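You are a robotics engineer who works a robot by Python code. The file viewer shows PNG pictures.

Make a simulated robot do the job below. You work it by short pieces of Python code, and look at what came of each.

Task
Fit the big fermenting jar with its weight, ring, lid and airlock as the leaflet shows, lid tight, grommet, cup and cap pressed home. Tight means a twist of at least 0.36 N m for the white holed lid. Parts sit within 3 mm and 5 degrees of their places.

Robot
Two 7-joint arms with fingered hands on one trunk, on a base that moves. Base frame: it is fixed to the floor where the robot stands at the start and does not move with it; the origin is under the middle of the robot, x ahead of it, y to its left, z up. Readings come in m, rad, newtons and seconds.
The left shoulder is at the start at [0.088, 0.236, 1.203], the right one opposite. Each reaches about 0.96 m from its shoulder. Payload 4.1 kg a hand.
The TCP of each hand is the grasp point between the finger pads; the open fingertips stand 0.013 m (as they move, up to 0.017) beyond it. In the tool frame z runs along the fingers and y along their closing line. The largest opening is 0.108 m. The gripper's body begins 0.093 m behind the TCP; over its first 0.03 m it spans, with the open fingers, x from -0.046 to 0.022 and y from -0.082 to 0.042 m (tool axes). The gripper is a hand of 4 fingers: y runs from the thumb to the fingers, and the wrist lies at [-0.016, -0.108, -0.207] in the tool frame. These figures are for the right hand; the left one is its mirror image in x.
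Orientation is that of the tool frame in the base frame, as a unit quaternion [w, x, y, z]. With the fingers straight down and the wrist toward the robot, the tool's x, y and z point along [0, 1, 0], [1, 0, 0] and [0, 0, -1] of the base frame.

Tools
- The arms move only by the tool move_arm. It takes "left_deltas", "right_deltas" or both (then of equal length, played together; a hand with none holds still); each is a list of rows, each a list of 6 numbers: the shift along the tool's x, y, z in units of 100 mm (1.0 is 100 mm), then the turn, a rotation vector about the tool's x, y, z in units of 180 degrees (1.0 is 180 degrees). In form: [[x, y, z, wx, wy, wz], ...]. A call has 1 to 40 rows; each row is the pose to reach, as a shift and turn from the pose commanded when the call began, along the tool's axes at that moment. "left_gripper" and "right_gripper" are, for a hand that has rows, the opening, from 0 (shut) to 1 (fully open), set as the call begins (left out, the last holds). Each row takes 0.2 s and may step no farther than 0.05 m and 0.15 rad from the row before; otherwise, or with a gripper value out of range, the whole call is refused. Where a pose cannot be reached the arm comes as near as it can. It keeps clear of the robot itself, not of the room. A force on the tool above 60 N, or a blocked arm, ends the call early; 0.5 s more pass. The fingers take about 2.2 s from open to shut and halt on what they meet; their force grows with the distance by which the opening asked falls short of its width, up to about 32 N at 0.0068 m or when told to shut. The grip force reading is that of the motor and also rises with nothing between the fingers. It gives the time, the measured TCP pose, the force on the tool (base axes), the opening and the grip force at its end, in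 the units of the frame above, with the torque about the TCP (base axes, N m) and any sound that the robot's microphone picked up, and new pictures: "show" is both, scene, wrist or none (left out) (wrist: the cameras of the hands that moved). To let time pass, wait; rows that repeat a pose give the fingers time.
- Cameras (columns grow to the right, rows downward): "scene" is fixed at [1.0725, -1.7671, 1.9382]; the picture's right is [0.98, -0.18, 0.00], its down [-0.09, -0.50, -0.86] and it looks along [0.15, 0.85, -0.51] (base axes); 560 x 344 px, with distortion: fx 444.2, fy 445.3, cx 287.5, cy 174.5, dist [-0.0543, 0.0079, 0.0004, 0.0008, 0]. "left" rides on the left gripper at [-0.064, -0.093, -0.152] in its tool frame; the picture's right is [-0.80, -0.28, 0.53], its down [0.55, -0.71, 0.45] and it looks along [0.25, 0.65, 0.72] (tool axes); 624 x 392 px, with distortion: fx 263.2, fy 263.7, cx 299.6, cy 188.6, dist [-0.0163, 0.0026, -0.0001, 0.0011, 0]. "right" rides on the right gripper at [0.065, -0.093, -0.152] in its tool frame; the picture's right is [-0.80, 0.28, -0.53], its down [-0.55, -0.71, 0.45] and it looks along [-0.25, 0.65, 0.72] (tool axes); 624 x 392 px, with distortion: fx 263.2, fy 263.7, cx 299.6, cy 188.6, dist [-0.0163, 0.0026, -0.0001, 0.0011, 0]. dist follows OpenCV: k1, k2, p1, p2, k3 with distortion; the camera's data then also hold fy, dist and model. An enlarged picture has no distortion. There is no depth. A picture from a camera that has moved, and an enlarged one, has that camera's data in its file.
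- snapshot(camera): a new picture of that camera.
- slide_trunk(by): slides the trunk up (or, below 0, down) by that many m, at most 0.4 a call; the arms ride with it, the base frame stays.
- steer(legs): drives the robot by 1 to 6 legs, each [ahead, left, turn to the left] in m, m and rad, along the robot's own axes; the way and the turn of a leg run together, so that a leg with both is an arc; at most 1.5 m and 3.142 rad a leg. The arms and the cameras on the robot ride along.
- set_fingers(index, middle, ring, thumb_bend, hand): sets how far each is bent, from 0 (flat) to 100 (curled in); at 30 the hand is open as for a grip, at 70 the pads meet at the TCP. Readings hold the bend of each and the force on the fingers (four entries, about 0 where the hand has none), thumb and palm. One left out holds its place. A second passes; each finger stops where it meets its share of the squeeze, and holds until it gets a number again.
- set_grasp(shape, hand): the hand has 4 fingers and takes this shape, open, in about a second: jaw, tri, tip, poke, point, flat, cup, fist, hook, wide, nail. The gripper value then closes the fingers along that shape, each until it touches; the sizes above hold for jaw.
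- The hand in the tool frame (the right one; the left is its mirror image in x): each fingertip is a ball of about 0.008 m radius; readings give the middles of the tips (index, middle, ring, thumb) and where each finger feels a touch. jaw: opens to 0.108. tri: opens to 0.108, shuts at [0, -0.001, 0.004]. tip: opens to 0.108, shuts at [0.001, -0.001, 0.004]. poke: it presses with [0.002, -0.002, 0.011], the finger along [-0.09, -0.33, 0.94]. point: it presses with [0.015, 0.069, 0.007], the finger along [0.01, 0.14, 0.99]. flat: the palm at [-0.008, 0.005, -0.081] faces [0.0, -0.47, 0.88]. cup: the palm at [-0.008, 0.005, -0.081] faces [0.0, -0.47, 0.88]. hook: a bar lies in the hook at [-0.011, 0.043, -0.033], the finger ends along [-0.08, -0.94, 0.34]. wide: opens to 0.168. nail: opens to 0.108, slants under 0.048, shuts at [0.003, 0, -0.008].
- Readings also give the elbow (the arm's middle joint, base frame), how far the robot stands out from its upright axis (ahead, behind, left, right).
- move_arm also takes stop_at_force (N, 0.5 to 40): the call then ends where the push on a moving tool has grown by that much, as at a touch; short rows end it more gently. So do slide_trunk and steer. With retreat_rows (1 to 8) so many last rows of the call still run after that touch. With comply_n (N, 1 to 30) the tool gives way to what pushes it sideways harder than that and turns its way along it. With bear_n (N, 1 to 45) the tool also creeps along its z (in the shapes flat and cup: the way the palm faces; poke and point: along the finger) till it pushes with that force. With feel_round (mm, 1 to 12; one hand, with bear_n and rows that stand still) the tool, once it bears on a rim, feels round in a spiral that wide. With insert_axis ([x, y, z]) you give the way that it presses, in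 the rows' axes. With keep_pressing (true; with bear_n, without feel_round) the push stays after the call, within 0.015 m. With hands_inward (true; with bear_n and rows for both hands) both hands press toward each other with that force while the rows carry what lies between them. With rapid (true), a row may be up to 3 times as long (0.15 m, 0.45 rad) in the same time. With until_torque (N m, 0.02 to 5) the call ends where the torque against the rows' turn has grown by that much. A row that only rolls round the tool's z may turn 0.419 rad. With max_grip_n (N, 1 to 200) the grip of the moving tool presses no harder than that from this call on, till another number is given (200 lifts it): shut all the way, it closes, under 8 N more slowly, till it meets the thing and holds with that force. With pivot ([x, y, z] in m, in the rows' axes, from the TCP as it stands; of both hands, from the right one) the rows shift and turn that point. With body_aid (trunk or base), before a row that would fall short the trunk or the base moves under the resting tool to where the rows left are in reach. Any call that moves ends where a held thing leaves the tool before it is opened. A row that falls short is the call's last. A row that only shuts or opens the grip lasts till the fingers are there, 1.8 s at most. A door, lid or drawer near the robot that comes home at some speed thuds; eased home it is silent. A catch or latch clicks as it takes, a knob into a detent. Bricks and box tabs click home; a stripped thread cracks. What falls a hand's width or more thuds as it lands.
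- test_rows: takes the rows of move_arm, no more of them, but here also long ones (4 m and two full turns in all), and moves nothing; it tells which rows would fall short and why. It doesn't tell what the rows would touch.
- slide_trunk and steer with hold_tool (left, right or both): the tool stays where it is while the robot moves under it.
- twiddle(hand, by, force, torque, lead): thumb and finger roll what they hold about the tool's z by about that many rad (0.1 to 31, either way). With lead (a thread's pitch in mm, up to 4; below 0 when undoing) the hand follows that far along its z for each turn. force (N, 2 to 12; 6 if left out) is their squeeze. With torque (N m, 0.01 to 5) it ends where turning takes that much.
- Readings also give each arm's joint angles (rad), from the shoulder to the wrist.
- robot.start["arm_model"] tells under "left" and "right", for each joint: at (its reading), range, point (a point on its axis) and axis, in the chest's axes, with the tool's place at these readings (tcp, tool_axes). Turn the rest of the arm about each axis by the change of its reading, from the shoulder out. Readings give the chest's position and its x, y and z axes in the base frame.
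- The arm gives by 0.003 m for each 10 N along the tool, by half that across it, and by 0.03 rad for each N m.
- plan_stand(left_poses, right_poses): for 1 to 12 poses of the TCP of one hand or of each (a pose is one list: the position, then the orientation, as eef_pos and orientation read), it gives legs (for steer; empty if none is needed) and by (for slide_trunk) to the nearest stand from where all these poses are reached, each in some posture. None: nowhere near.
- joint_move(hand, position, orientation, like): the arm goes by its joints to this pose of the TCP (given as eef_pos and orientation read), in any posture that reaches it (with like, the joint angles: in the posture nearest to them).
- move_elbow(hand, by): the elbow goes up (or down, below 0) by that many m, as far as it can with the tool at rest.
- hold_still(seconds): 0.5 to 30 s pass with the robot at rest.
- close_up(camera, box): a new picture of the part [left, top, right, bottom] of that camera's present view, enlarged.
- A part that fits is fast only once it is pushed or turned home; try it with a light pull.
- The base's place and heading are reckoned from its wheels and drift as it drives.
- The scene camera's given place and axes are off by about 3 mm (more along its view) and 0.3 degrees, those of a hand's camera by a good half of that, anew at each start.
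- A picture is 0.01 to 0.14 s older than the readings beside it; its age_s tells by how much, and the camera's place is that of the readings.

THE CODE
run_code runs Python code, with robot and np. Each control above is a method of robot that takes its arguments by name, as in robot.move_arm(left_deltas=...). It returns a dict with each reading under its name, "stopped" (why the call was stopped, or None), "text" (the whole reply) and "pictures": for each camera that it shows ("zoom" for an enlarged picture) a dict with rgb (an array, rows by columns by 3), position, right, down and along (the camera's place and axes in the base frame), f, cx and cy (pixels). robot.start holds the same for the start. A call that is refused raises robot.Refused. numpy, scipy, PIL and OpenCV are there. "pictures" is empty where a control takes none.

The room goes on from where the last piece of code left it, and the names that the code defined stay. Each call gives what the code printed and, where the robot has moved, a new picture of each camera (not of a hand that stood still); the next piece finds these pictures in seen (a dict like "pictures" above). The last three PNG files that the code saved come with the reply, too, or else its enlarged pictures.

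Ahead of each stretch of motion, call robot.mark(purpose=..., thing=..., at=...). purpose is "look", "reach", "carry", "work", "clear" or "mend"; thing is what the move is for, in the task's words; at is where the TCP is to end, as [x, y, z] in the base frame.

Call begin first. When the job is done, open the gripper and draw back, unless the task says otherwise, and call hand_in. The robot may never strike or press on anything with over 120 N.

Request:
begin()

```text
The code runs in /workdir/runs/start0.
t: 0.0
left_eef_pos: [0.5912, 0.3264, 1.1755]
left_orientation: [0.0, 0.707, 0.707, -0.001]
left_contact_force: [0.8, 0.7, 0.7]
left_torque: [-0.02, 0.01, -0.02]
left_grip_width: 0.1077
left_grasp_force: 0.0
left_shape: jaw
left_bend: [30.0, 30.0, 30.0, 30.0]
left_finger forces: [0.0, 0.1, 0.0, 0.0, 0.0, 0.0]
left_fingertips: [[-0.0086, 0.0612, 0.0031], [0.0099, 0.0614, 0.0044], [0.0285, 0.0628, -0.0002], [0.0068, -0.0611, 0.0024]]
left_joint angles: [0.981, 1.272, -0.384, 2.197, 1.264, -1.714, 0.984]
left_elbow: [0.289, 0.5622, 1.2008]
right_eef_pos: [0.5445, -0.1367, 1.1053]
right_orientation: [0.0, 0.707, 0.707, 0.0]
right_contact_force: [0.2, -0.4, 0.1]
right_torque: [0.0, 0.01, 0.03]
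right_grip_width: 0.1077
right_grasp_force: 0.1
right_shape: jaw
right_bend: [30.0, 30.0, 30.0, 30.0]
right_finger forces: [0.0, 0.0, 0.0, 0.0, 0.1, 0.0]
right_fingertips: [[0.0098, 0.0607, 0.0038], [-0.0098, 0.0624, 0.0036], [-0.0274, 0.0625, 0.0001], [-0.007, -0.0611, 0.0029]]
right_joint angles: [1.326, 1.011, -0.761, 2.079, -1.986, 1.745, -1.937]
right_elbow: [0.3918, -0.4761, 1.2326]
trunk travel left (down, up): [-0.7, 0.24]
robot x, y, heading: [0.0015, -0.0013, -0.002]
stands out: [0.672, 0.289, 0.643, 0.549]
chest position: [0.0039, -0.0006, 1.1919]
chest axes: [[1.0, 0.0, -0.004], [0.0, 1.0, -0.0006], [0.004, 0.0006, 1.0]]
at 0 s; pictures: scene, right, left
```

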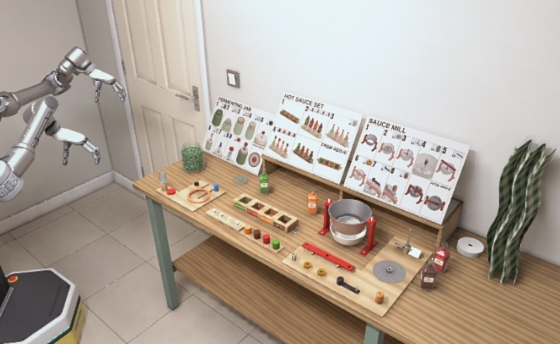

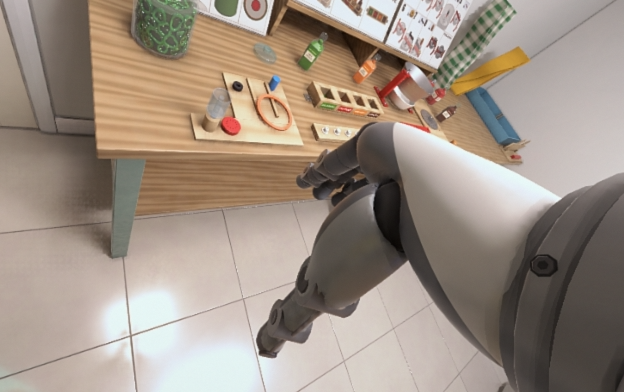

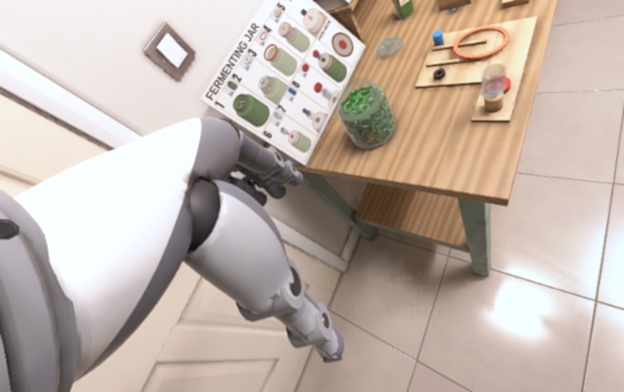

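```python
from PIL import Image
def save(p,name):
    Image.fromarray(np.asarray(p['rgb']).astype(np.uint8)).save(name)
r=robot.close_up(camera='left',box=[195,0,375,170]); save(r['pictures']['zoom'],'a.png'); print(r['text'])
r=robot.close_up(camera='scene',box=[200,90,285,175]); save(r['pictures']['zoom'],'b.png')
r=robot.close_up(camera='scene',box=[140,135,260,215]); save(r['pictures']['zoom'],'c.png')
print(robot.start.keys())
print(robot.start['arm_model'])
for k,v in robot.start['pictures'].items():
    print(k,{a:b for a,b in v.items() if a!='rgb'})
```

```text
2.26 times; it has an f, cx and cy of its own
dict_keys(['stopped', 'text', 't', 'left_eef_pos', 'left_orientation', 'left_contact_force', 'left_torque', 'left_grip_width', 'left_grasp_force', 'left_shape', 'left_bend', 'left_finger forces', 'left_fingertips', 'left_joint angles', 'left_elbow', 'right_eef_pos', 'right_orientation', 'right_contact_force', 'right_torque', 'right_grip_width', 'right_grasp_force', 'right_shape', 'right_bend', 'right_finger forces', 'right_fingertips', 'right_joint angles', 'right_elbow', 'trunk travel left (down, up)', 'robot x, y, heading', 'stands out', 'chest position', 'chest axes', 'pictures', 'arm_model'])
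{'left': {'at': [0.98175, 1.27304, -0.38432, 2.19807, 1.26397, -1.71322, 0.98367], 'range': [[-1.15192, 2.96706], [-0.40143, 2.56563], [-2.56563, 2.56563], [0.03491, 2.51327], [-2.86234, 2.86234], [-2.00713, 2.00713], [-3.00197, 3.00197]], 'point': [[0.0653, 0.1649, 0.0007], [0.0833, 0.2357, 0.01], [0.1371, 0.337, 0.004], [0.2869, 0.5615, 0.0063], [0.35, 0.4899, 0.0615], [0.4715, 0.3409, 0.1944], [0.5049, 0.3409, 0.1507]], 'axis': [[0.0012, -0.9552, -0.2961], [0.5524, -0.2462, 0.7964], [-0.4682, -0.8821, 0.052], [0.4323, -0.28, -0.8572], [-0.3492, 0.8244, -0.4454], [-0.662, -0.5534, -0.5054], [-0.6069, 0.0001, 0.7948]], 'slides': [False, False, False, False, False, False, False], 'tcp': [0.581, 0.3247, -0.0119], 'tool_axes': [[0.0007, 1.0, 0.0003], [1.0, -0.0007, 0.0064], [0.0064, 0.0003, -1.0]]}, 'right': {'at': [1.3261, 1.01072, -0.76131, 2.07886, -1.98549, 1.74515, -1.93784], 'range': [[-1.15192, 2.96706], [-0.40143, 2.56563], [-2.56563, 2.56563], [0.03491, 2.51327], [-2.86234, 2.86234], [-2.00713, 2.00713], [-3.00197, 3.00197]], 'point': [[0.0653, -0.1664, 0.0005], [0.0863, -0.2351, 0.0162], [0.1707, -0.313, 0.0185], [0.387, -0.4733, 0.037], [0.4352, -0.3845, 0.0812], [0.4264, -0.1548, 0.1234], [0.4598, -0.1548, 0.0798]], 'axis': [[-0.0012, -0.9555, 0.2949], [-0.2386, -0.2861, -0.928], [0.7352, -0.6776, 0.0199], [-0.2947, -0.2931, 0.9095], [0.1757, 0.919, 0.353], [-0.741, 0.3596, -0.5671], [0.6078, 0.0001, -0.7941]], 'slides': [False, False, False, False, False, False, False], 'tcp': [0.5362, -0.1386, -0.0827], 'tool_axes': [[0.0006, 1.0, 0.0005], [1.0, -0.0006, 0.0075], [0.0075, 0.0005, -1.0]]}}
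scene {'position': array([ 1.0725, -1.7671,  1.9382]), 'right': array([ 0.9845, -0.1755,  0.    ]), 'down': array([-0.0892, -0.5005, -0.8611]), 'along': array([ 0.1511,  0.8477, -0.5084]), 'f': 444.2, 'cx': 287.5, 'cy': 174.5, 'fy': 445.3, 'dist': array([-0.0543,  0.0079,  0.0004,  0.0008,  0.    ]), 'model': 'radial', 'age_s': 0.053}
right {'position': array([ 0.4534, -0.0729,  1.2582]), 'right': array([ 0.2826, -0.7974,  0.5332]), 'down': array([-0.7058, -0.5493, -0.4473]), 'along': array([ 0.6496, -0.2499, -0.718 ]), 'f': 263.2, 'cx': 299.6, 'cy': 188.6, 'fy': 263.7, 'dist': array([-0.0163,  0.0026, -0.0001,  0.0011,  0.    ]), 'model': 'radial', 'age_s': 0.05}
left {'position': array([0.4973, 0.2615, 1.328 ]), 'right': array([-0.2835, -0.799 , -0.5303]), 'down': array([-0.7076,  0.5476, -0.4466]), 'along': array([ 0.6472,  0.2486, -0.7206]), 'f': 263.2, 'cx': 299.6, 'cy': 188.6, 'fy': 263.7, 'dist': array([-0.0163,  0.0026, -0.0001,  0.0011,  0.    ]), 'model': 'radial', 'age_s': 0.044}
at 0 s; pictures: a.png, b.png, c.png
```

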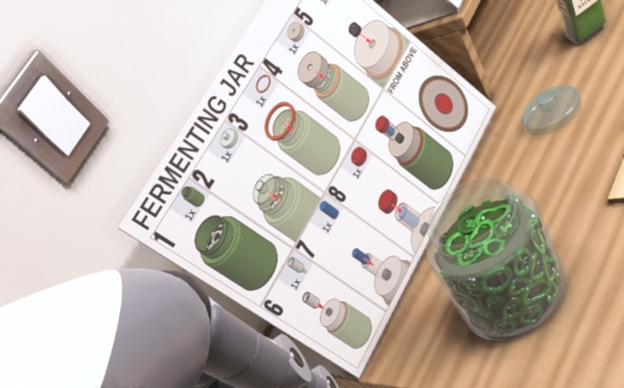

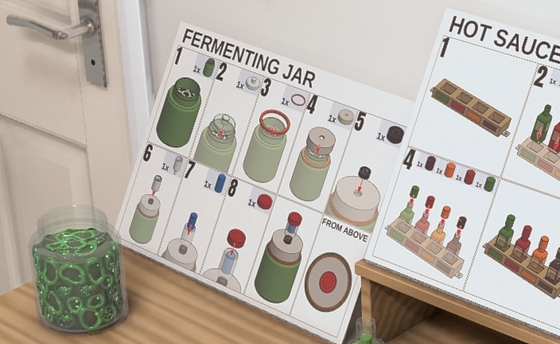

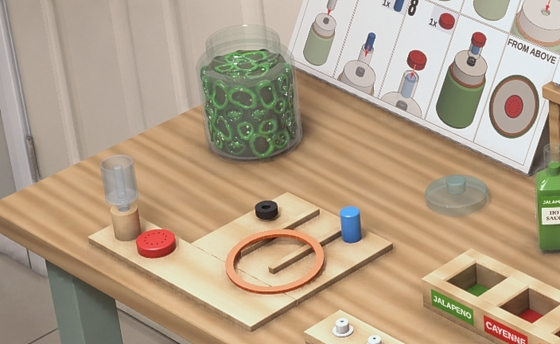

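```python
r=robot.close_up(camera='scene',box=[210,95,255,140]); save(r['pictures']['zoom'],'a.png'); print(r['text'])
r=robot.close_up(camera='scene',box=[230,100,285,150]); save(r['pictures']['zoom'],'b.png')
r=robot.close_up(camera='scene',box=[200,125,280,175]); save(r['pictures']['zoom'],'c.png')
```

```text
7.61 times; it has an f, cx and cy of its own
at 0 s; pictures: a.png, b.png, c.png
```

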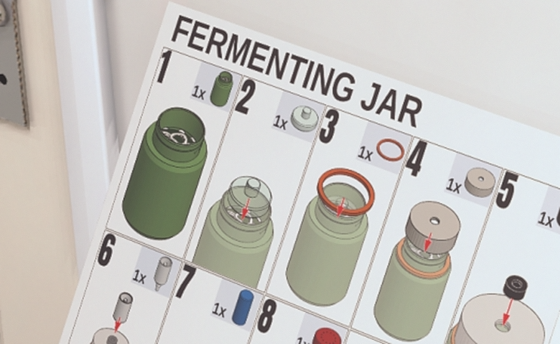

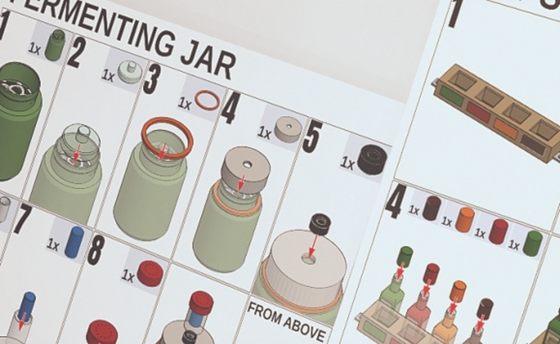

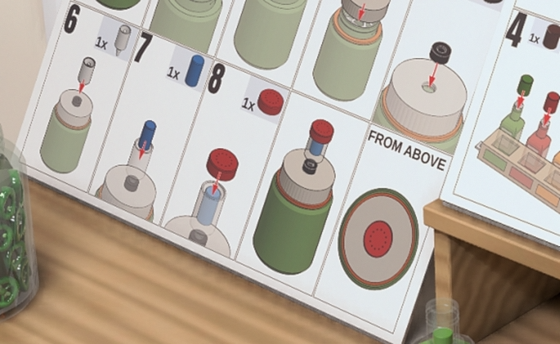

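```python
r=robot.close_up(camera='scene',box=[400,190,560,300]); save(r['pictures']['zoom'],'a.png'); print(r['text'])
r=robot.close_up(camera='scene',box=[270,180,440,320]); save(r['pictures']['zoom'],'b.png')
r=robot.close_up(camera='right',box=[380,20,560,180]); save(r['pictures']['zoom'],'c.png')
```

```text
3.05 times; it has an f, cx and cy of its own
at 0 s; pictures: a.png, b.png, c.png
```

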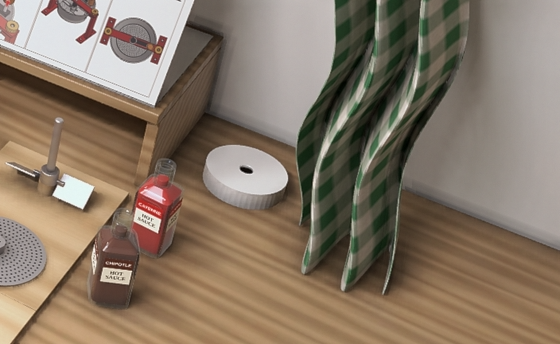

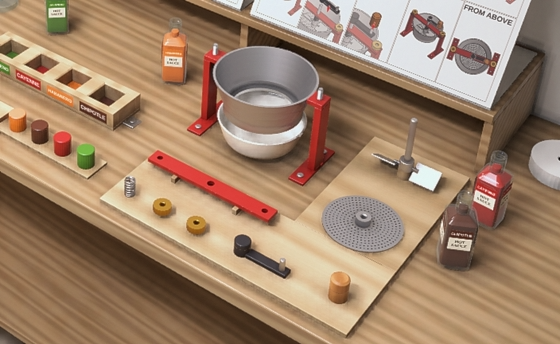

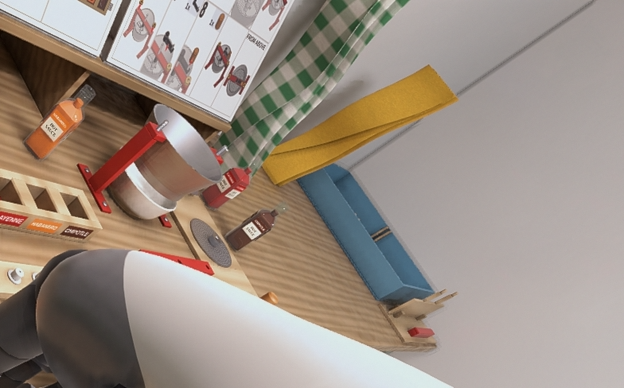

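```python
import cv2
from scipy.spatial.transform import Rotation as Rot
def ray(p,u,v):
    K=np.array([[p['f'],0,p['cx']],[0,p.get('fy',p['f']),p['cy']],[0,0,1]])
    d=p.get('dist',None)
    if d is None: d=np.zeros(5)
    xy=cv2.undistortPoints(np.array([[[u,v]]],float),K,np.array(d,float))[0,0]
    w=xy[0]*np.array(p['right'])+xy[1]*np.array(p['down'])+np.array(p['along'])
    return np.array(p['position']),w/np.linalg.norm(w)
def proj(p,X):
    X=np.atleast_2d(X)-np.array(p['position'])
    c=np.stack([X@np.array(p['right']),X@np.array(p['down']),X@np.array(p['along'])],1)
    K=np.array([[p['f'],0,p['cx']],[0,p.get('fy',p['f']),p['cy']],[0,0,1]])
    d=p.get('dist',None)
    if d is None: d=np.zeros(5)
    return cv2.projectPoints(c,np.zeros(3),np.zeros(3),K,np.array(d,float))[0][:,0]
def onz(p,u,v,z):
    o,d=ray(p,u,v); return o+d*(z-o[2])/d[2]
def tri(*obs):
    A=np.zeros((3,3));b=np.zeros(3);R=[]
    for p,u,v in obs:
        o,d=ray(p,u,v);M=np.eye(3)-np.outer(d,d);A+=M;b+=M@o;R.append((o,d))
    X=np.linalg.solve(A,b)
    return X,[round(float(np.linalg.norm(np.cross(X-o,d))),4) for o,d in R]
np.set_printoptions(precision=4,suppress=True)
S0=robot.start['pictures']
def zoom(cam,box,name=None):
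    p=robot.close_up(camera=cam,box=[int(b) for b in box])['pictures']['zoom']
    if name: save(p,name)
    return p
zs=zoom('scene',[150,160,230,215],'a.png')
zr=zoom('right',[180,60,310,150],'b.png')
zl=zoom('left',[405,15,545,130],'c.png')
print({a:b for a,b in zs.items() if a!='rgb'})
```

```text
{'position': array([ 1.0725, -1.7671,  1.9382]), 'right': array([ 0.9845, -0.1755,  0.    ]), 'down': array([-0.0892, -0.5005, -0.8611]), 'along': array([ 0.1511,  0.8477, -0.5084]), 'f': 2767.9, 'cx': 890.5, 'cy': 90.6, 'age_s': 0.053}
at 0 s; pictures: a.png, b.png, c.png
```

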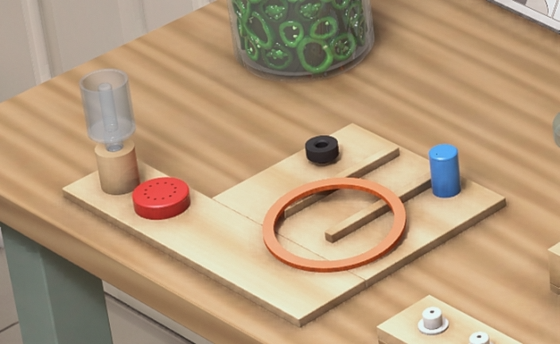

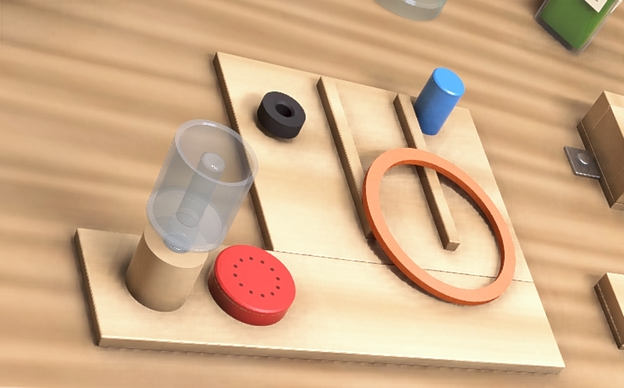

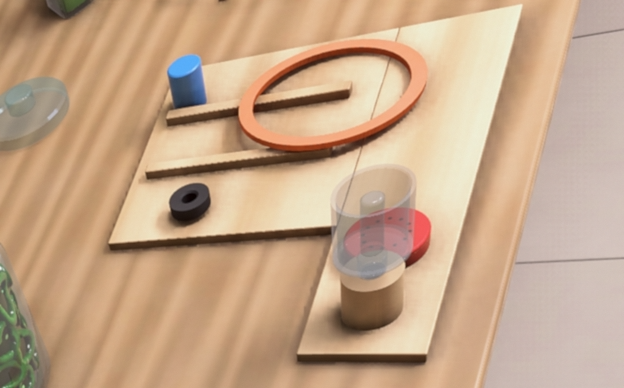

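```python
pts={
'grom top':[(zs,322,143.5),(zr,284,109),(zl,190,197)],
'cup top':[(zs,444,151),(zr,448,82),(zl,185,66)],
'cap top':[(zs,161,192),(zr,256,278)],
'air top':[(zs,104,80),(zr,216,152),(zl,374,196)],
'tube top':[(zs,106,89),(zr,212,162),(zl,372,199)],
'boardA':[(zs,63,190),(zr,98,338),(zl,427,355)],
'boardB':[(zs,301,320),(zr,565,367),(zl,522,4)],
'boardC':[(zs,352,124),(zr,216,52),(zl,109,244)],
'rail2 end':[(zs,330,234),(zr,452,244),(zl,350,85)],
'rail1 far':[(zs,398,149),(zr,325,77),(zl,147,170)],
}
for k,v in pts.items(): print(k,*tri(*v), '| pair r-l', tri(*v[1:]) if len(v)>2 else '')
```

```text
grom top [0.9639 0.0192 0.8641] [0.0015, 0.0013, 0.0009] | pair r-l (array([0.9658, 0.0185, 0.8616]), [0.0003, 0.0003])
cup top [ 1.0522 -0.0392  0.8833] [0.0019, 0.0014, 0.0005] | pair r-l (array([ 1.0531, -0.04  ,  0.8816]), [0.0003, 0.0003])
cap top [ 0.85   -0.0245  0.8632] [0.0005, 0.0005] | pair r-l 
air top [0.8182 0.0096 0.9385] [0.0019, 0.0018, 0.0021] | pair r-l (array([0.8198, 0.0087, 0.9356]), [0.0014, 0.0014])
tube top [0.8195 0.0087 0.9327] [0.0007, 0.001, 0.0007] | pair r-l (array([0.8211, 0.0082, 0.9307]), [0.0, 0.0])
boardA [0.7773 0.0117 0.8502] [0.0005, 0.0008, 0.0007] | pair r-l (array([0.7784, 0.0113, 0.8484]), [0.0003, 0.0003])
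boardB [ 0.9486 -0.1831  0.8496] [0.0, 0.0001, 0.0001] | pair r-l (array([ 0.9483, -0.183 ,  0.8498]), [0.0001, 0.0001])
boardC [0.9854 0.0673 0.8503] [0.0011, 0.0015, 0.0009] | pair r-l (array([0.9887, 0.0668, 0.8469]), [0.0002, 0.0002])
rail2 end [ 0.9686 -0.0923  0.857 ] [0.0009, 0.0013, 0.0005] | pair r-l (array([ 0.9689, -0.0928,  0.8563]), [0.0009, 0.0009])
rail1 far [1.0188 0.0164 0.856 ] [0.0007, 0.0004, 0.0007] | pair r-l (array([1.0192, 0.0162, 0.8553]), [0.0004, 0.0004])
at 0 s; pictures: none, as the robot has not moved
```

```python
js=zoom('scene',[170,138,255,190],'a.png')
jr=zoom('right',[125,0,290,80],'b.png')
jl=zoom('left',[325,30,425,155],'c.png')
```

```text
at 0 s; pictures: a.png, b.png, c.png
```

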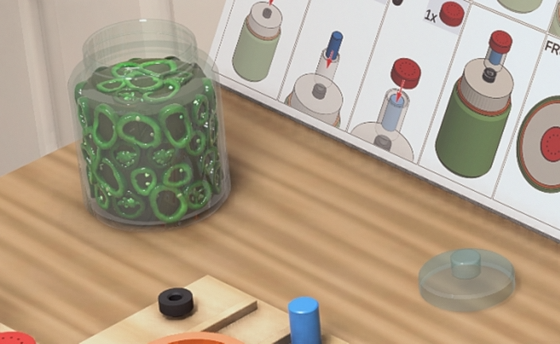

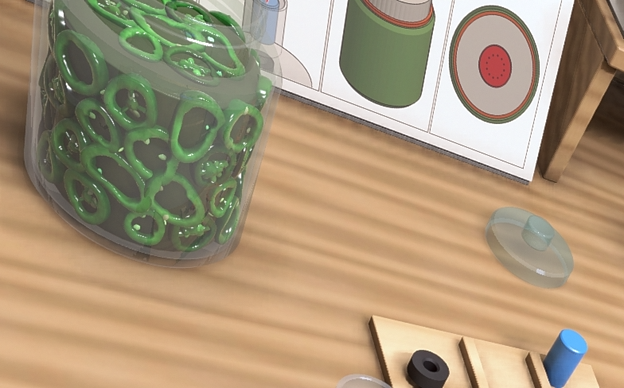

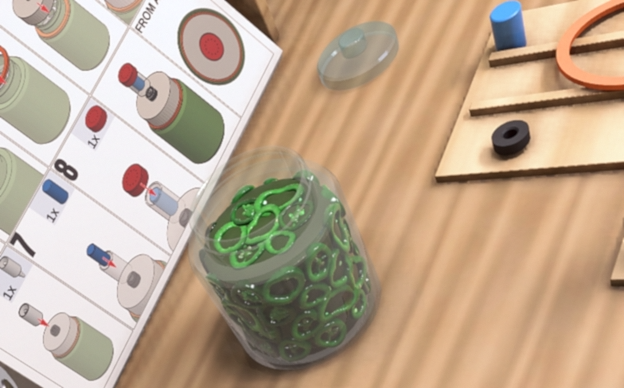

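```python
print('knob',tri((js,465,257),(jr,539,225),(jl,351,38)))
Zt=0.844
sc=S0['scene']
for n,(u,v) in {'corner FL':(134,183),'front':(300,292),'front2':(380,338),'lid':(469.5,243),'towel1':(490,279),'towel2':(513,285),'wall r':(545,262),'shelf leg':(440,246),'bottle1':(441,269),'bottle2':(427,286),'green':(264,192),'leaflet bl':(205,150),'leaflet br':(257,174),'backleft':(190,158)}.items():
    print(n,onz(sc,u,v,Zt))
print('corner r',onz(S0['right'],97,152,Zt),'corner l',onz(S0['left'],508,200,Zt))
def circle(c,r,n=(0,0,1),N=72):
    n=np.array(n,float);n/=np.linalg.norm(n)
    a=np.cross(n,[1,0,0] if abs(n[0])<0.9 else [0,1,0]);a/=np.linalg.norm(a);b=np.cross(n,a)
    t=np.linspace(0,2*np.pi,N,endpoint=False)
    return np.array(c)+r*(np.outer(np.cos(t),a)+np.outer(np.sin(t),b))
def overlay(p,curves,name,scale=2,crop=None,col=(255,0,255)):
    im=np.ascontiguousarray(np.asarray(p['rgb']).astype(np.uint8))
    im=cv2.resize(im,None,fx=scale,fy=scale,interpolation=cv2.INTER_CUBIC)
    for c in curves:
        uv=(proj(p,c)+0.5)*scale-0.5
        for q in uv:
            if np.all(np.abs(q)<5000): cv2.circle(im,(int(round(q[0])),int(round(q[1]))),1,col,-1)
    if crop is not None: im=im[int(crop[1]*scale):int(crop[3]*scale),int(crop[0]*scale):int(crop[2]*scale)]
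    Image.fromarray(im).save(name)
js=zoom('scene',[176,140,210,178],'a.png')
jl=zoom('left',[335,75,402,153],'b.png')
ls=zoom('scene',[450,228,492,264],'c.png')
```

```text
knob (array([1.1686, 0.0308, 0.8684]), [0.0013, 0.0009, 0.0005])
corner FL [0.6695 0.1073 0.844 ]
front [ 1.3032 -0.7118  0.844 ]
front2 [ 1.502  -0.9399  0.844 ]
lid [ 2.0002 -0.5785  0.844 ]
towel1 [ 1.9694 -0.7732  0.844 ]
towel2 [ 2.0322 -0.8153  0.844 ]
wall r [ 2.2212 -0.732   0.844 ]
shelf leg [ 1.8784 -0.574   0.844 ]
bottle1 [ 1.8228 -0.6935  0.844 ]
bottle2 [ 1.7361 -0.7631  0.844 ]
green [ 1.2652 -0.0775  0.844 ]
leaflet bl [1.0077 0.3885 0.844 ]
leaflet br [1.2527 0.088  0.844 ]
backleft [0.9292 0.3115 0.844 ]
corner r [0.6579 0.1005 0.844 ] corner l [0.6598 0.1098 0.844 ]
at 0 s; pictures: a.png, b.png, c.png
```

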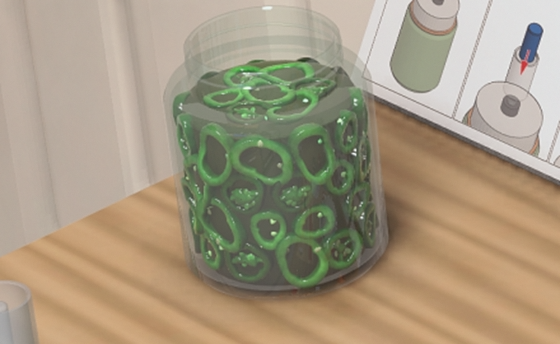

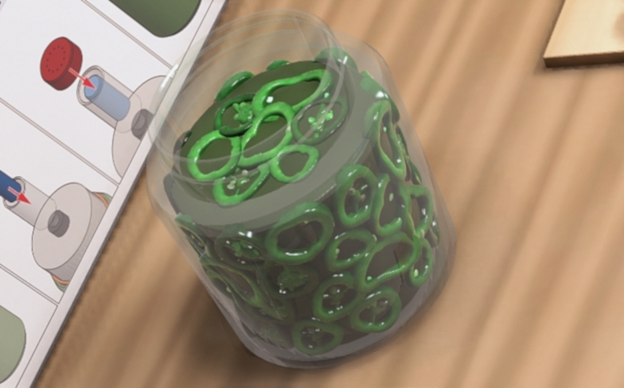

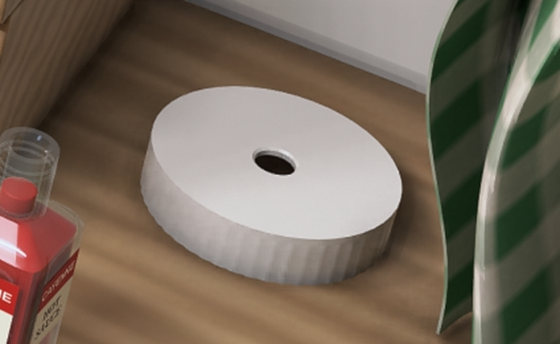

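```python
from scipy.optimize import least_squares
def fitcirc(obs,x0,fixz=None):
    # obs: list of (p,[(u,v)..]); horizontal circle
    def res(x):
        z=x[2] if fixz is None else fixz
        o=[]
        for p,uv in obs:
            C=proj(p,circle([x[0],x[1],z],x[3],N=720))
            for q in uv: o.append(np.min(np.linalg.norm(C-np.array(q),axis=1))/p['f']*np.linalg.norm(np.array([x[0],x[1],z])-p['position'])*1000)
        return np.array(o)
    def res2(x):
        z=x[2] if fixz is None else fixz
        o=[]
        for p,uv in obs:
            for q in uv:
                X=onz(p,q[0],q[1],z); o.append((np.linalg.norm(X[:2]-x[:2])-x[3])*1000)
        return np.array(o)
    s=least_squares(res2,np.array(x0,float),x_scale=0.001)
    x=s.x.copy()
    if fixz is not None: x[2]=fixz
    return x,np.round(s.fun,1)
print('jar rim',fitcirc([(js,[(183,46),(260,7),(339,27),(215,17),(300,8)]),(jl,[(156,135),(180,65),(235,22),(290,11),(334,42),(165,160)])],[0.93,0.21,0.97,0.04]))
print('jar base',fitcirc([(js,[(195,268),(230,291),(290,297),(345,287),(385,258)]),(jl,[(255,352),(310,367),(370,353),(425,310),(452,262)])],[0.93,0.21,0.845,0.055]))
for z in (0.86,0.865,0.87):
  print('lid',fitcirc([(ls,[(151,135),(175,99),(230,85),(300,97),(370,137),(402,186),(380,226),(325,239),(250,225),(180,186)])],[2.0,-0.6,z,0.045],fixz=z), onz(ls,274,162,z))
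print('lid bottom',fitcirc([(ls,[(143,198),(180,243),(240,274),(310,284),(370,268)])],[2.0,-0.6,z,0.045],fixz=0.844))
print('ring outer',fitcirc([(zs,[(263,229),(290,189),(345,178),(395,192),(406,215),(380,252),(325,267),(280,255)]),(zr,[(364,190),(378,158),(405,149),(460,167),(503,215),(515,258),(470,300),(410,272)]),(zl,[(238,110),(270,65),(350,39),(410,45),(428,72),(390,120),(300,146)])],[0.95,-0.1,0.86,0.05]))
print('ring inner',fitcirc([(zs,[(274,229),(340,188),(394,215),(330,259)]),(zr,[(380,195),(410,162),(503,255),(465,291)]),(zl,[(253,112),(350,49),(413,73),(305,137)])],[0.95,-0.1,0.86,0.05]))
ws=zoom('scene',[228,168,254,190],'a.png')
wr=zoom('right',[246,38,286,68],'b.png')
wl=zoom('left',[372,32,408,60],'c.png')
```

```text
jar rim (array([0.9472, 0.2007, 0.9756, 0.0397]), array([-0.9,  1.1,  4.2,  0.1,  2.5, -3.4, -4. , -1.3, -0.4,  1.3,  0.7]))
jar base (array([0.9517, 0.2001, 0.848 , 0.0544]), array([-1.3, -1.8, -0.9,  1.4, -0.2, -0.8,  0.2,  1.4,  0.8,  1.1]))
lid (array([ 1.9853, -0.6069,  0.86  ,  0.0472]), array([ 0.3,  0.3,  0.8, -0.2, -1.4,  0.2,  1. ,  0.6, -0.9, -0.6])) [ 1.9841 -0.6078  0.86  ]
lid (array([ 1.9811, -0.6123,  0.865 ,  0.047 ]), array([ 0.3,  0.3,  0.8, -0.2, -1.4,  0.2,  0.9,  0.6, -0.9, -0.6])) [ 1.9799 -0.6132  0.865 ]
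lid (array([ 1.9768, -0.6177,  0.87  ,  0.0467]), array([ 0.3,  0.3,  0.8, -0.2, -1.4,  0.2,  0.9,  0.6, -0.9, -0.6])) [ 1.9756 -0.6185  0.87  ]
lid bottom (array([ 1.9791, -0.615 ,  0.844 ,  0.047 ]), array([ 0. , -0.1,  0.3, -0.2,  0.1]))
ring outer (array([ 0.9725, -0.0805,  0.8606,  0.051 ]), array([-1.4,  6.8,  6.3,  2.4, -0.8,  3.9,  6.7,  1.4, -4.8, -3.1, -0.8,
        0.8, -2.7, -3.1,  2.5, -0.3, -0.8,  2.3, -5.3, -3.6, -0.3, -0.2,
       -6. ]))
ring inner (array([ 0.9719, -0.0819,  0.8596,  0.0417]), array([-0.2,  5.2,  0.9,  3.4, -4. ,  1.6, -2.4,  3.8,  0.8, -4.9,  0.1,
       -4.2]))
at 0 s; pictures: a.png, b.png, c.png
```

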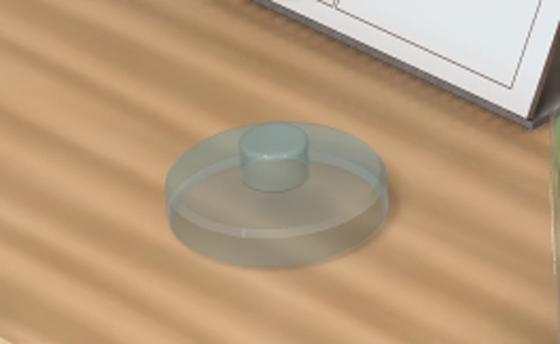

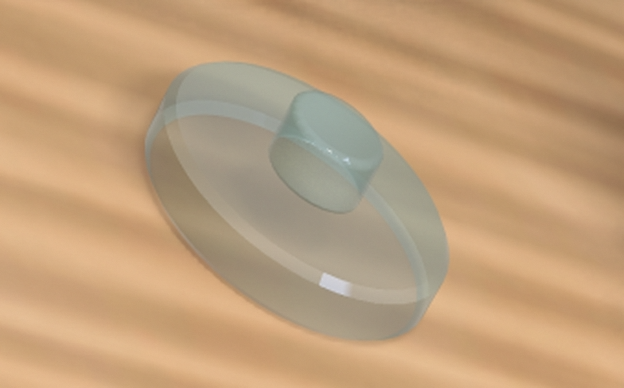

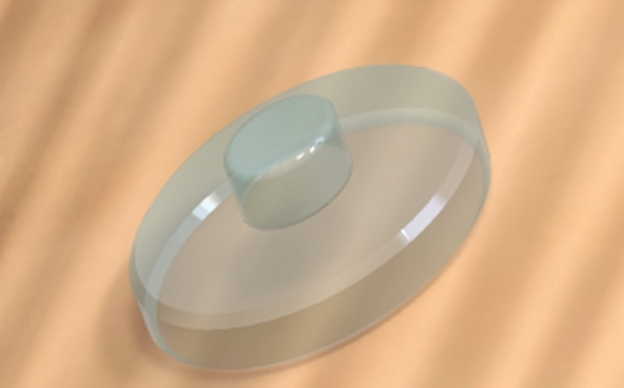

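```python
def fitcirc3(obs,x0):
    def res(x):
        n=np.array([x[4],x[5],1.]);n/=np.linalg.norm(n);o=[]
        for p,uv in obs:
            for q in uv:
                a,d=ray(p,*q);X=a+d*((x[:3]-a)@n)/(d@n);o.append((np.linalg.norm(X-x[:3])-x[3])*1000)
        return np.array(o)
    s=least_squares(res,np.array(x0,float),x_scale=[.001]*4+[.02]*2);return s.x,np.round(s.fun,1)
print('ring outer',fitcirc3([(zs,[(263,229),(290,189),(345,178),(395,192),(406,215),(380,252),(325,267),(280,255)]),(zr,[(364,190),(378,158),(405,149),(460,167),(503,215),(515,258),(470,300),(410,272)]),(zl,[(238,110),(270,65),(350,39),(410,45),(428,72),(390,120),(300,146)])],[0.95,-0.1,0.86,0.05,0,0]))
print('knob top',tri((ws,274,141),(wr,336,127),(wl,281,136)))
print('knob base',tri((ws,275,174),(wr,317,177),(wl,296,190)))
print('knob',fitcirc([(ws,[(238,143),(274,122),(309,141)]),(wr,[(310,90),(350,105),(382,148),(290,110)]),(wl,[(224,165),(255,112),(305,96),(338,115)])],[1.168,0.03,0.868,0.01]))
print('disc top',fitcirc([(ws,[(165,188),(210,135),(340,131),(386,175)]),(wr,[(167,88),(222,62),(280,75),(400,155),(448,250)]),(wl,[(131,250),(190,140),(400,65),(465,88)])],[1.168,0.03,0.856,0.03]))
print('disc bot',fitcirc([(ws,[(168,222),(210,256),(275,267),(350,250),(388,205)]),(wr,[(145,150),(180,235),(280,315),(370,341)]),(wl,[(160,350),(230,372),(360,325),(470,230)])],[1.168,0.03,0.845,0.03]))
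rs=zoom('scene',[186,182,214,206],'a.png')
rr=zoom('right',[248,88,298,136],'b.png')
rl=zoom('left',[446,20,516,66],'c.png')
```

```text
ring outer (array([ 0.9723, -0.0816,  0.8611,  0.0499, -0.0129, -0.1063]), array([-0.5,  2.5, -0.3,  1.2,  0.6,  0.3, -0.2, -1.2, -0.2, -2.3, -2.9,
       -0.6,  0.2, -0.4, -0. ,  0.4,  0.4,  2.1, -0.7,  0.1, -0.1,  0.7,
        0.9]))
knob top (array([1.169 , 0.0299, 0.8687]), [0.0015, 0.0013, 0.0004])
knob base (array([1.169 , 0.0296, 0.8566]), [0.0017, 0.002, 0.0011])
knob (array([1.1685, 0.0304, 0.8687, 0.0111]), array([-0.7,  3.1,  0.9, -2.8, -1.6,  0.6,  0. , -0.1,  0.9, -0.6,  0.2]))
disc top (array([1.1687, 0.03  , 0.8555, 0.0339]), array([-0.1,  2.6,  2. ,  1.1, -0.7, -3.1, -3.7, -1.2,  0.4,  0.3,  4. ,
       -1.1, -0.3]))
disc bot (array([1.1689, 0.0305, 0.8441, 0.0341]), array([-0.3, -2.3, -1.4, -0.4,  0.8, -1.5,  1.4,  2.2,  2.3,  0.2,  0.4,
       -1.4, -0. ]))
at 0 s; pictures: a.png, b.png, c.png
```

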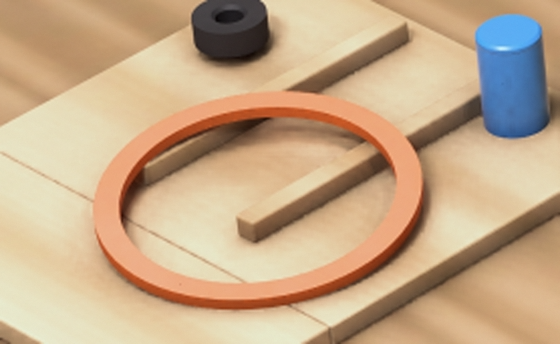

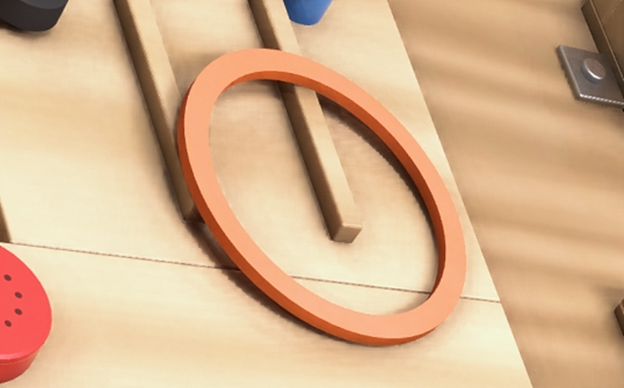

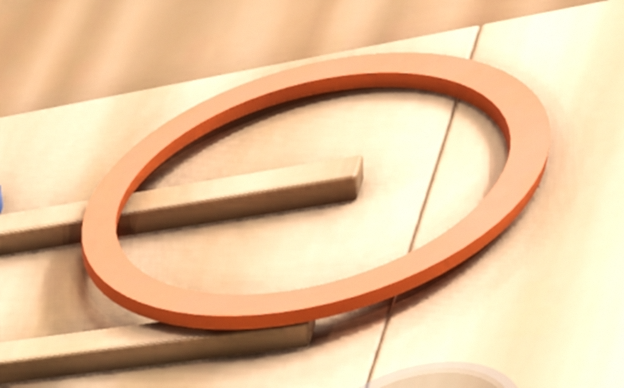

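```python
e1=zoom('scene',[125,165,265,290],'a.png')
e2=zoom('scene',[400,125,560,300],'b.png')
e3=zoom('right',[395,0,545,130],'c.png')
```

```text
at 0 s; pictures: a.png, b.png, c.png
```

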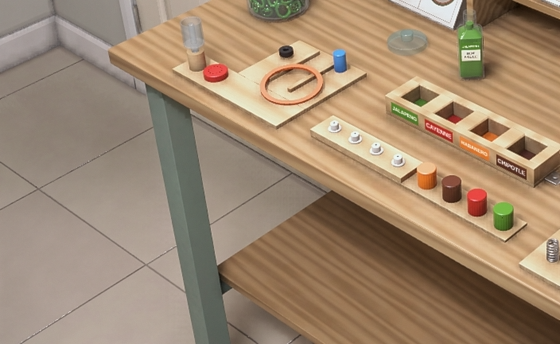

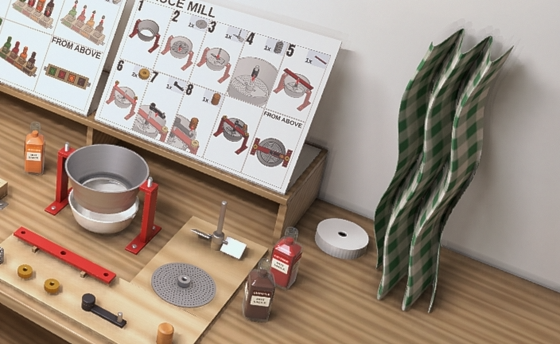

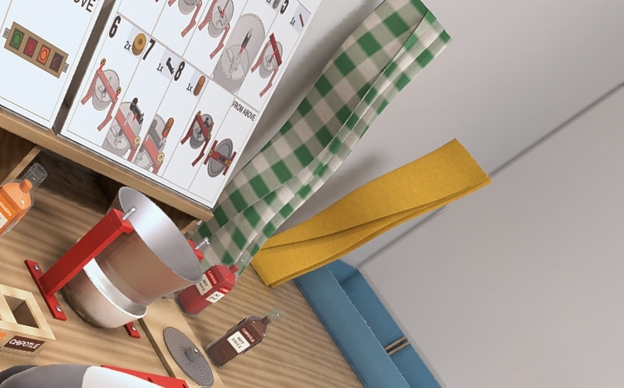

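```python
E=[onz(e1,u,v,Zt) for u,v in [(109,49),(300,160),(559,309)]]
print(E)
E2=[onz(S0['right'],u,v,Zt) for u,v in [(97,151),(300,153)]]+[onz(S0['left'],u,v,Zt) for u,v in [(508,199),(556,5)]]
print(E2)
print('hdg',np.degrees(np.arctan2(E[2][0]-E[0][0],-(E[2][1]-E[0][1]))))
print('left edge',onz(S0['right'],90,30,Zt),onz(S0['left'],310,167,Zt))
TH=np.radians(41.3);O=np.array([0.659,0.108,0])
eD=np.array([np.cos(TH),np.sin(TH),0]);eA=np.array([np.sin(TH),-np.cos(TH),0])
def tf(X): X=np.array(X)-O; return np.array([X@eA,X@eD,X[2]])
def ft(a,d,z): return O+a*eA+d*eD+np.array([0,0,z])
print([tf(e) for e in E+E2])
obs={
'shelf FR top':[(e2,288,197),(e3,213,214)],
'leaflet BR':[(e2,285,193),(e3,211,207)],
'red top':[(e2,291,229),(e3,238,268)],
'brown top':[(e2,268,259),(e3,280,314)],
'mill post R':[(e2,150,179),(e3,205,240)],
'towel top front':[(e2,513,47),(e3,451,39)],
}
for k,v in obs.items():
    X,e=tri(*v);print(k,tf(X),e)
for n,(u,v) in {'shelf leg FR':(279,243),'shelf BR':(318,199),'wall':(540,292),'wall2':(350,211),'tow1':(380,299),'tow2':(406,311),'tow3':(430,313),'tow0':(381,268),'red base':(282,282),'brown base':(256,312)}.items():
    print(n,tf(onz(e2,u,v,Zt)))
print('lid',tf([1.980,-0.614,0.865]))
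for n,X in {'jar':[0.95,0.2,0.976],'weight':[1.169,0.03,0.869],'ring':[0.9723,-0.0816,0.861],'grom':[0.964,0.019,0.864],'cup':[1.052,-0.039,0.883],'cap':[0.85,-0.0245,0.863],'air':[0.819,0.009,0.937]}.items(): print(n,tf(X))
print('room corner',tf(onz(sc,113,180,0)),'left wall',tf(onz(sc,2,232,0)), 'door bottom',tf(onz(sc,135,196,0)))
print('leaflet', tf(tri((S0['left'],201,99),(sc,218.5,96))[0]), tf(tri((S0['left'],366,45),(sc,257,174))[0]),tf(tri((S0['left'],306,164),(sc,203.5,150))[0]))
zoom('scene',[0,255,100,344],'a.png');
```

```text
[array([0.6624, 0.1093, 0.844 ]), array([ 0.9826, -0.2693,  0.844 ]), array([ 1.3037, -0.6457,  0.844 ])]
[array([0.6592, 0.1016, 0.844 ]), array([ 0.9234, -0.1845,  0.844 ]), array([0.6611, 0.1087, 0.844 ]), array([ 0.9494, -0.2224,  0.844 ])]
hdg 40.345758468896165
left edge [0.8558 0.2728 0.844 ] [0.9737 0.3797 0.844 ]
[array([0.0012, 0.0034, 0.844 ]), array([ 0.497 , -0.0059,  0.844 ]), array([ 0.9917, -0.0131,  0.844 ]), array([ 0.0049, -0.004 ,  0.844 ]), array([0.3942, 0.0056, 0.844 ]), array([0.0009, 0.0021, 0.844 ]), array([0.4399, 0.0001, 0.844 ])]
shelf FR top [1.3221 0.4276 0.962 ] [0.001, 0.001]
leaflet BR [1.3135 0.4341 0.9655] [0.0007, 0.0007]
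red top [1.3603 0.3461 0.9478] [0.0087, 0.0087]
brown top [1.3623 0.2369 0.9585] [0.0048, 0.0048]
mill post R [1.1054 0.289  0.9855] [0.0003, 0.0003]
towel top front [1.5828 0.5355 1.3049] [0.0122, 0.0122]
shelf leg FR [1.3214 0.4392 0.844 ]
shelf BR [1.3299 0.6257 0.844 ]
wall [1.7451 0.6037 0.844 ]
wall2 [1.3959 0.6268 0.844 ]
tow1 [1.5237 0.4042 0.844 ]
tow2 [1.569  0.4023 0.844 ]
tow3 [1.6035 0.4236 0.844 ]
tow0 [1.4995 0.4896 0.844 ]
red base [1.3689 0.3369 0.844 ]
brown base [1.3628 0.2346 0.844 ]
lid [1.4143 0.5159 0.865 ]
jar [0.1229 0.2793 0.976 ]
weight [0.3952 0.3317 0.869 ]
ring [0.3492 0.1102 0.861 ]
grom [0.2682 0.1704 0.864 ]
cup [0.3698 0.1982 0.883 ]
cap [0.2256 0.056  0.863 ]
air [0.18   0.0549 0.937 ]
room corner [-1.4665  0.644   0.    ] left wall [-1.4654 -0.2741  0.    ] door bottom [-1.1084  0.6158  0.    ]
leaflet [0.0118 0.5812 1.1053] [0.4215 0.415  0.8546] [0.013  0.4397 0.8419]
at 0 s; pictures: a.png
```

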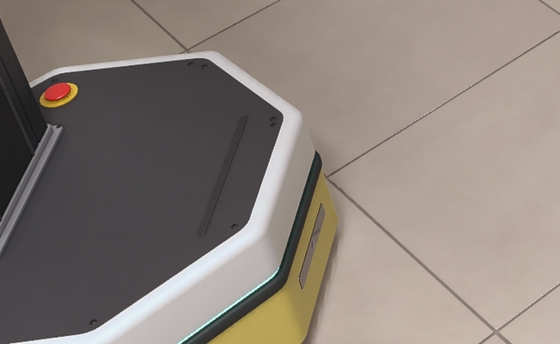

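```python
bz=zoom('scene',[0,255,100,344])
for z in (0.2,0.25,0.3): print(z,onz(bz,320,153,z),onz(bz,278,278,z),'top',onz(bz,300,112,z),onz(bz,268,232,z))
print('floor',onz(bz,339,225,0.03))
AM=robot.start['arm_model']
def q2R(q): return Rot.from_quat([q[1],q[2],q[3],q[0]]).as_matrix()
def R2q(R):
    q=Rot.from_matrix(R).as_quat(); return [float(q[3]),float(q[0]),float(q[1]),float(q[2])]
def fk(h,q):
    m=AM[h];R=np.eye(3);t=np.zeros(3);P=[];A=[]
    for i in range(7):
        ax=np.array(m['axis'][i]);ax=ax/np.linalg.norm(ax);pt=np.array(m['point'][i])
        P.append(R@pt+t);A.append(R@ax)
        Ri=Rot.from_rotvec(ax*(q[i]-m['at'][i])).as_matrix()
        t=R@(pt-Ri@pt)+t;R=R@Ri
    return R@np.array(m['tcp'])+t,R@np.array(m['tool_axes']).T,np.array(P),np.array(A)
def ik(h,p,R,q0,w=0.02):
    rg=np.array(AM[h]['range']);q0=np.clip(q0,rg[:,0]+0.031,rg[:,1]-0.031)
    def res(q):
        t,Rq,_,_=fk(h,q)
        return np.r_[(t-p)*10,Rot.from_matrix(Rq@R.T).as_rotvec()*2,w*(q-q0)]
    s=least_squares(res,q0,bounds=(rg[:,0]+0.03,rg[:,1]-0.03))
    return s.x,np.linalg.norm(s.fun[:3])/10,np.linalg.norm(s.fun[3:6])/2
def Rdown(yaw):
    # tool z down, tool y along heading yaw (rad, base frame)
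    y=np.array([np.cos(yaw),np.sin(yaw),0]);z=np.array([0,0,-1.]);return np.stack([np.cross(y,z),y,z],1)
# planning in a robot frame at stand (a0,d0)
def rob(a,d,z,a0,d0): return np.array([d-d0-0.004,-(a-a0),z-1.192])
a0,d0=0.25,-0.40
q=np.array(AM['right']['at'])
for n,(a,d,z,yaw) in {'weight':(0.395,0.332,0.868,0),'jar':(0.123,0.279,0.97,20),'ring':(0.349,0.11,0.862,-41),'ring@jar':(0.123,0.279,0.96,0),'air':(0.18,0.055,0.92,20),'air@jar':(0.123,0.279,1.04,20)}.items():
    qq,e,er=ik('right',rob(a,d,z,a0,d0),Rdown(np.radians(yaw)),q);print(n,np.round(qq,2),round(e,4),round(er,3),fk('right',qq)[2][3])
for sgn in (1,-1):
  qq=q
  for yaw in range(20,20+sgn*200,sgn*20):
    qq,e,er=ik('right',rob(0.123,0.279,0.98,a0,d0),Rdown(np.radians(yaw)),qq);print(yaw,np.round(qq,2),round(e,4),round(er,3),fk('right',qq)[2][3])
```

```text
0.2 [0.278  0.0795 0.2   ] [ 0.2737 -0.1419  0.2   ] top [0.2309 0.1695 0.2   ] [ 0.2415 -0.0587  0.2   ]
0.25 [0.3009 0.0264 0.25  ] [ 0.2967 -0.1887  0.25  ] top [0.2551 0.1138 0.25  ] [ 0.2654 -0.1079  0.25  ]
0.3 [ 0.3237 -0.0268  0.3   ] [ 0.3196 -0.2354  0.3   ] top [0.2793 0.0581 0.3   ] [ 0.2893 -0.157   0.3   ]
floor [0.2606 0.1038 0.03  ]
weight [ 1.08  0.75 -0.99  1.41 -2.34  1.17 -2.25] 0.0 0.0 [ 0.4079 -0.4174 -0.0896]
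jar [ 1.38  0.33 -1.01  1.28 -2.27  1.3  -2.33] 0.0 0.0 [ 0.4663 -0.238  -0.0405]
ring [ 1.17  0.64 -1.24  1.99 -2.38  1.98 -1.  ] 0.0 0.0 [ 0.4305 -0.3716 -0.0869]
ring@jar [ 1.41  0.26 -1.04  1.24 -2.4   1.48 -1.97] 0.0 0.0 [ 0.466  -0.2073 -0.0362]
air [ 1.21  0.46 -1.12  2.09 -2.42  1.67 -1.8 ] 0.0 0.0 [ 0.4491 -0.3015 -0.0913]
air@jar [ 1.47  0.35 -0.95  1.27 -2.2   1.38 -2.36] 0.0 0.0 [ 0.4705 -0.2352 -0.0009]
20 [ 1.39  0.34 -1.    1.28 -2.26  1.31 -2.33] 0.0 0.0 [ 0.4672 -0.2378 -0.0349]
40 [ 1.34  0.36 -0.95  1.23 -2.08  1.17 -2.78] 0.0 0.0 [ 0.4642 -0.2541 -0.0501]
60 [ 1.61  0.49 -1.5   1.24 -1.57  0.73 -2.97] 0.0098 0.122 [ 0.4684 -0.2669  0.0523]
80 [ 1.77  0.52 -1.77  1.39 -1.57  0.44 -2.97] 0.0271 0.363 [ 0.4605 -0.2612  0.1086]
100 [ 2.04  0.05 -2.54  0.76 -2.61 -1.04 -1.54] 0.0001 0.001 [ 0.4232 -0.0812  0.1336]
120 [ 1.86 -0.05 -2.47  0.34 -2.77 -1.44 -1.68] 0.0001 0.0 [ 0.4314 -0.0664  0.0587]
140 [ 1.78 -0.13 -2.49  0.11 -2.83 -1.68 -1.91] 0.0125 0.072 [ 0.4238 -0.0484  0.0201]
160 [ 1.82 -0.14 -2.54  0.17 -2.83 -1.76 -2.21] 0.0254 0.145 [ 0.4201 -0.0419  0.0303]
180 [ 1.88 -0.13 -2.54  0.28 -2.83 -1.78 -2.51] 0.0376 0.251 [ 0.4187 -0.0412  0.0516]
200 [ 1.93 -0.11 -2.54  0.39 -2.83 -1.78 -2.79] 0.0492 0.393 [ 0.4156 -0.0396  0.0725]
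20 [ 1.39  0.34 -1.    1.28 -2.26  1.31 -2.33] 0.0 0.0 [ 0.4672 -0.2378 -0.0349]
0 [ 1.43  0.27 -1.02  1.25 -2.38  1.51 -1.98] 0.0 0.0 [ 0.4674 -0.2071 -0.0258]
-20 [ 1.48  0.17 -1.02  1.13 -2.45  1.7  -1.71] 0.0 0.0 [ 0.4634 -0.1682 -0.0189]
-40 [ 1.52  0.07 -1.    0.94 -2.49  1.85 -1.48] 0.0 0.0 [ 0.4538 -0.1245 -0.0124]
-60 [ 1.59 -0.06 -0.95  0.65 -2.52  1.94 -1.29] 0.0 0.0 [ 0.4361 -0.0749 -0.0009]
-80 [ 1.73 -0.26 -0.56  0.12 -2.83  1.89 -1.19] 0.0023 0.013 [ 0.3945 -0.0029  0.0345]
-100 [ 1.72 -0.24 -0.46  0.12 -2.83  1.98 -0.89] 0.0164 0.095 [ 0.4009 -0.0118  0.0357]
-120 [ 1.71 -0.22 -0.3   0.06 -2.83  1.98 -0.57] 0.0216 0.187 [ 0.4077 -0.0221  0.0412]
-140 [ 1.77 -0.15 -2.54  0.11 -0.37  1.94 -0.22] 0.0348 0.198 [ 0.422  -0.0456  0.0108]
-160 [ 1.75 -0.1  -2.54  0.15 -0.17  1.9   0.13] 0.0364 0.206 [ 0.4318 -0.0645  0.0106]
at 0 s; pictures: 030_zoom.png
```

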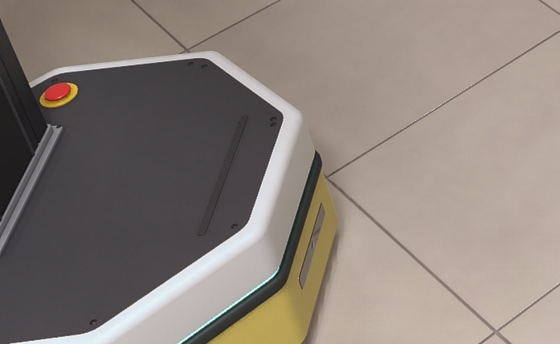

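```python
def leg_to(st,x,y,th):
    x0,y0,t0=st['robot x, y, heading'];dth=th-t0
    d=np.array([x-x0,y-y0]);a=-(t0+dth/2)
    v=np.array([[np.cos(a),-np.sin(a)],[np.sin(a),np.cos(a)]])@d
    if abs(dth)>1e-4: v*=(dth/2)/np.sin(dth/2)
    return [float(v[0]),float(v[1]),float(dth)]
ST=robot.start
def brief(r,hs=('right',)):
    print('t',r.get('t'),'stopped:',r['stopped'])
    for h in hs:
        print(h,'pos',r[h+'_eef_pos'],'q',r[h+'_orientation'],'F',r[h+'_contact_force'],'T',r[h+'_torque'],'w',r[h+'_grip_width'],'gf',r[h+'_grasp_force'],'ff',r[h+'_finger forces'],'joints',r[h+'_joint angles'])
g=ft(0.23,-0.39,0)
L=leg_to(ST,g[0],g[1],np.radians(41));print(L)
robot.mark(purpose='reach',thing='glass weight',at=[1.169,0.030,0.868])
ST=robot.steer(legs=[L]);print(ST['text'])
```

```text
[0.37981008209777417, -0.4914906645963673, 0.7175849933176751]
t: 3.9
left_eef_pos: [0.7285, 0.3206, 1.1756]
left_orientation: [0.0, 0.403, 0.915, -0.002]
left_contact_force: [0.1, 0.0, -0.3]
left_torque: [0.01, 0.04, -0.04]
left_grip_width: 0.1077
left_grasp_force: 0.1
left_shape: jaw
left_bend: [30.0, 30.0, 30.0, 30.0]
left_finger forces: [0.0, 0.0, 0.1, 0.1, 0.1, 0.0]
left_fingertips: [[-0.0086, 0.0612, 0.0031], [0.0099, 0.0614, 0.0044], [0.0285, 0.0628, -0.0002], [0.0068, -0.0611, 0.0024]]
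left_joint angles: [0.983, 1.272, -0.386, 2.197, 1.265, -1.714, 0.983]
left_elbow: [0.3459, 0.2926, 1.198]
right_eef_pos: [1.0074, -0.0507, 1.1063]
right_orientation: [0.0, 0.403, 0.915, -0.001]
right_contact_force: [-0.7, -0.6, -0.5]
right_torque: [0.0, -0.01, -0.01]
right_grip_width: 0.1077
right_grasp_force: 0.0
right_shape: jaw
right_bend: [30.0, 30.0, 30.0, 30.0]
right_finger forces: [0.0, 0.2, 0.0, 0.0, 0.0, 0.0]
right_fingertips: [[0.0098, 0.0607, 0.0038], [-0.0098, 0.0624, 0.0036], [-0.0274, 0.0625, 0.0001], [-0.007, -0.0611, 0.0029]]
right_joint angles: [1.326, 1.011, -0.761, 2.077, -1.984, 1.745, -1.939]
right_elbow: [1.1203, -0.4033, 1.2309]
trunk travel left (down, up): [-0.7, 0.24]
robot x, y, heading: [0.5143, -0.3204, 0.743]
stands out: [0.673, 0.289, 0.642, 0.549]
chest position: [0.5162, -0.3142, 1.1942]
chest axes: [[0.737, 0.6759, -0.0044], [-0.6759, 0.737, -0.0003], [0.003, 0.0032, 1.0]]
at 4 s; pictures: scene, right, left
```

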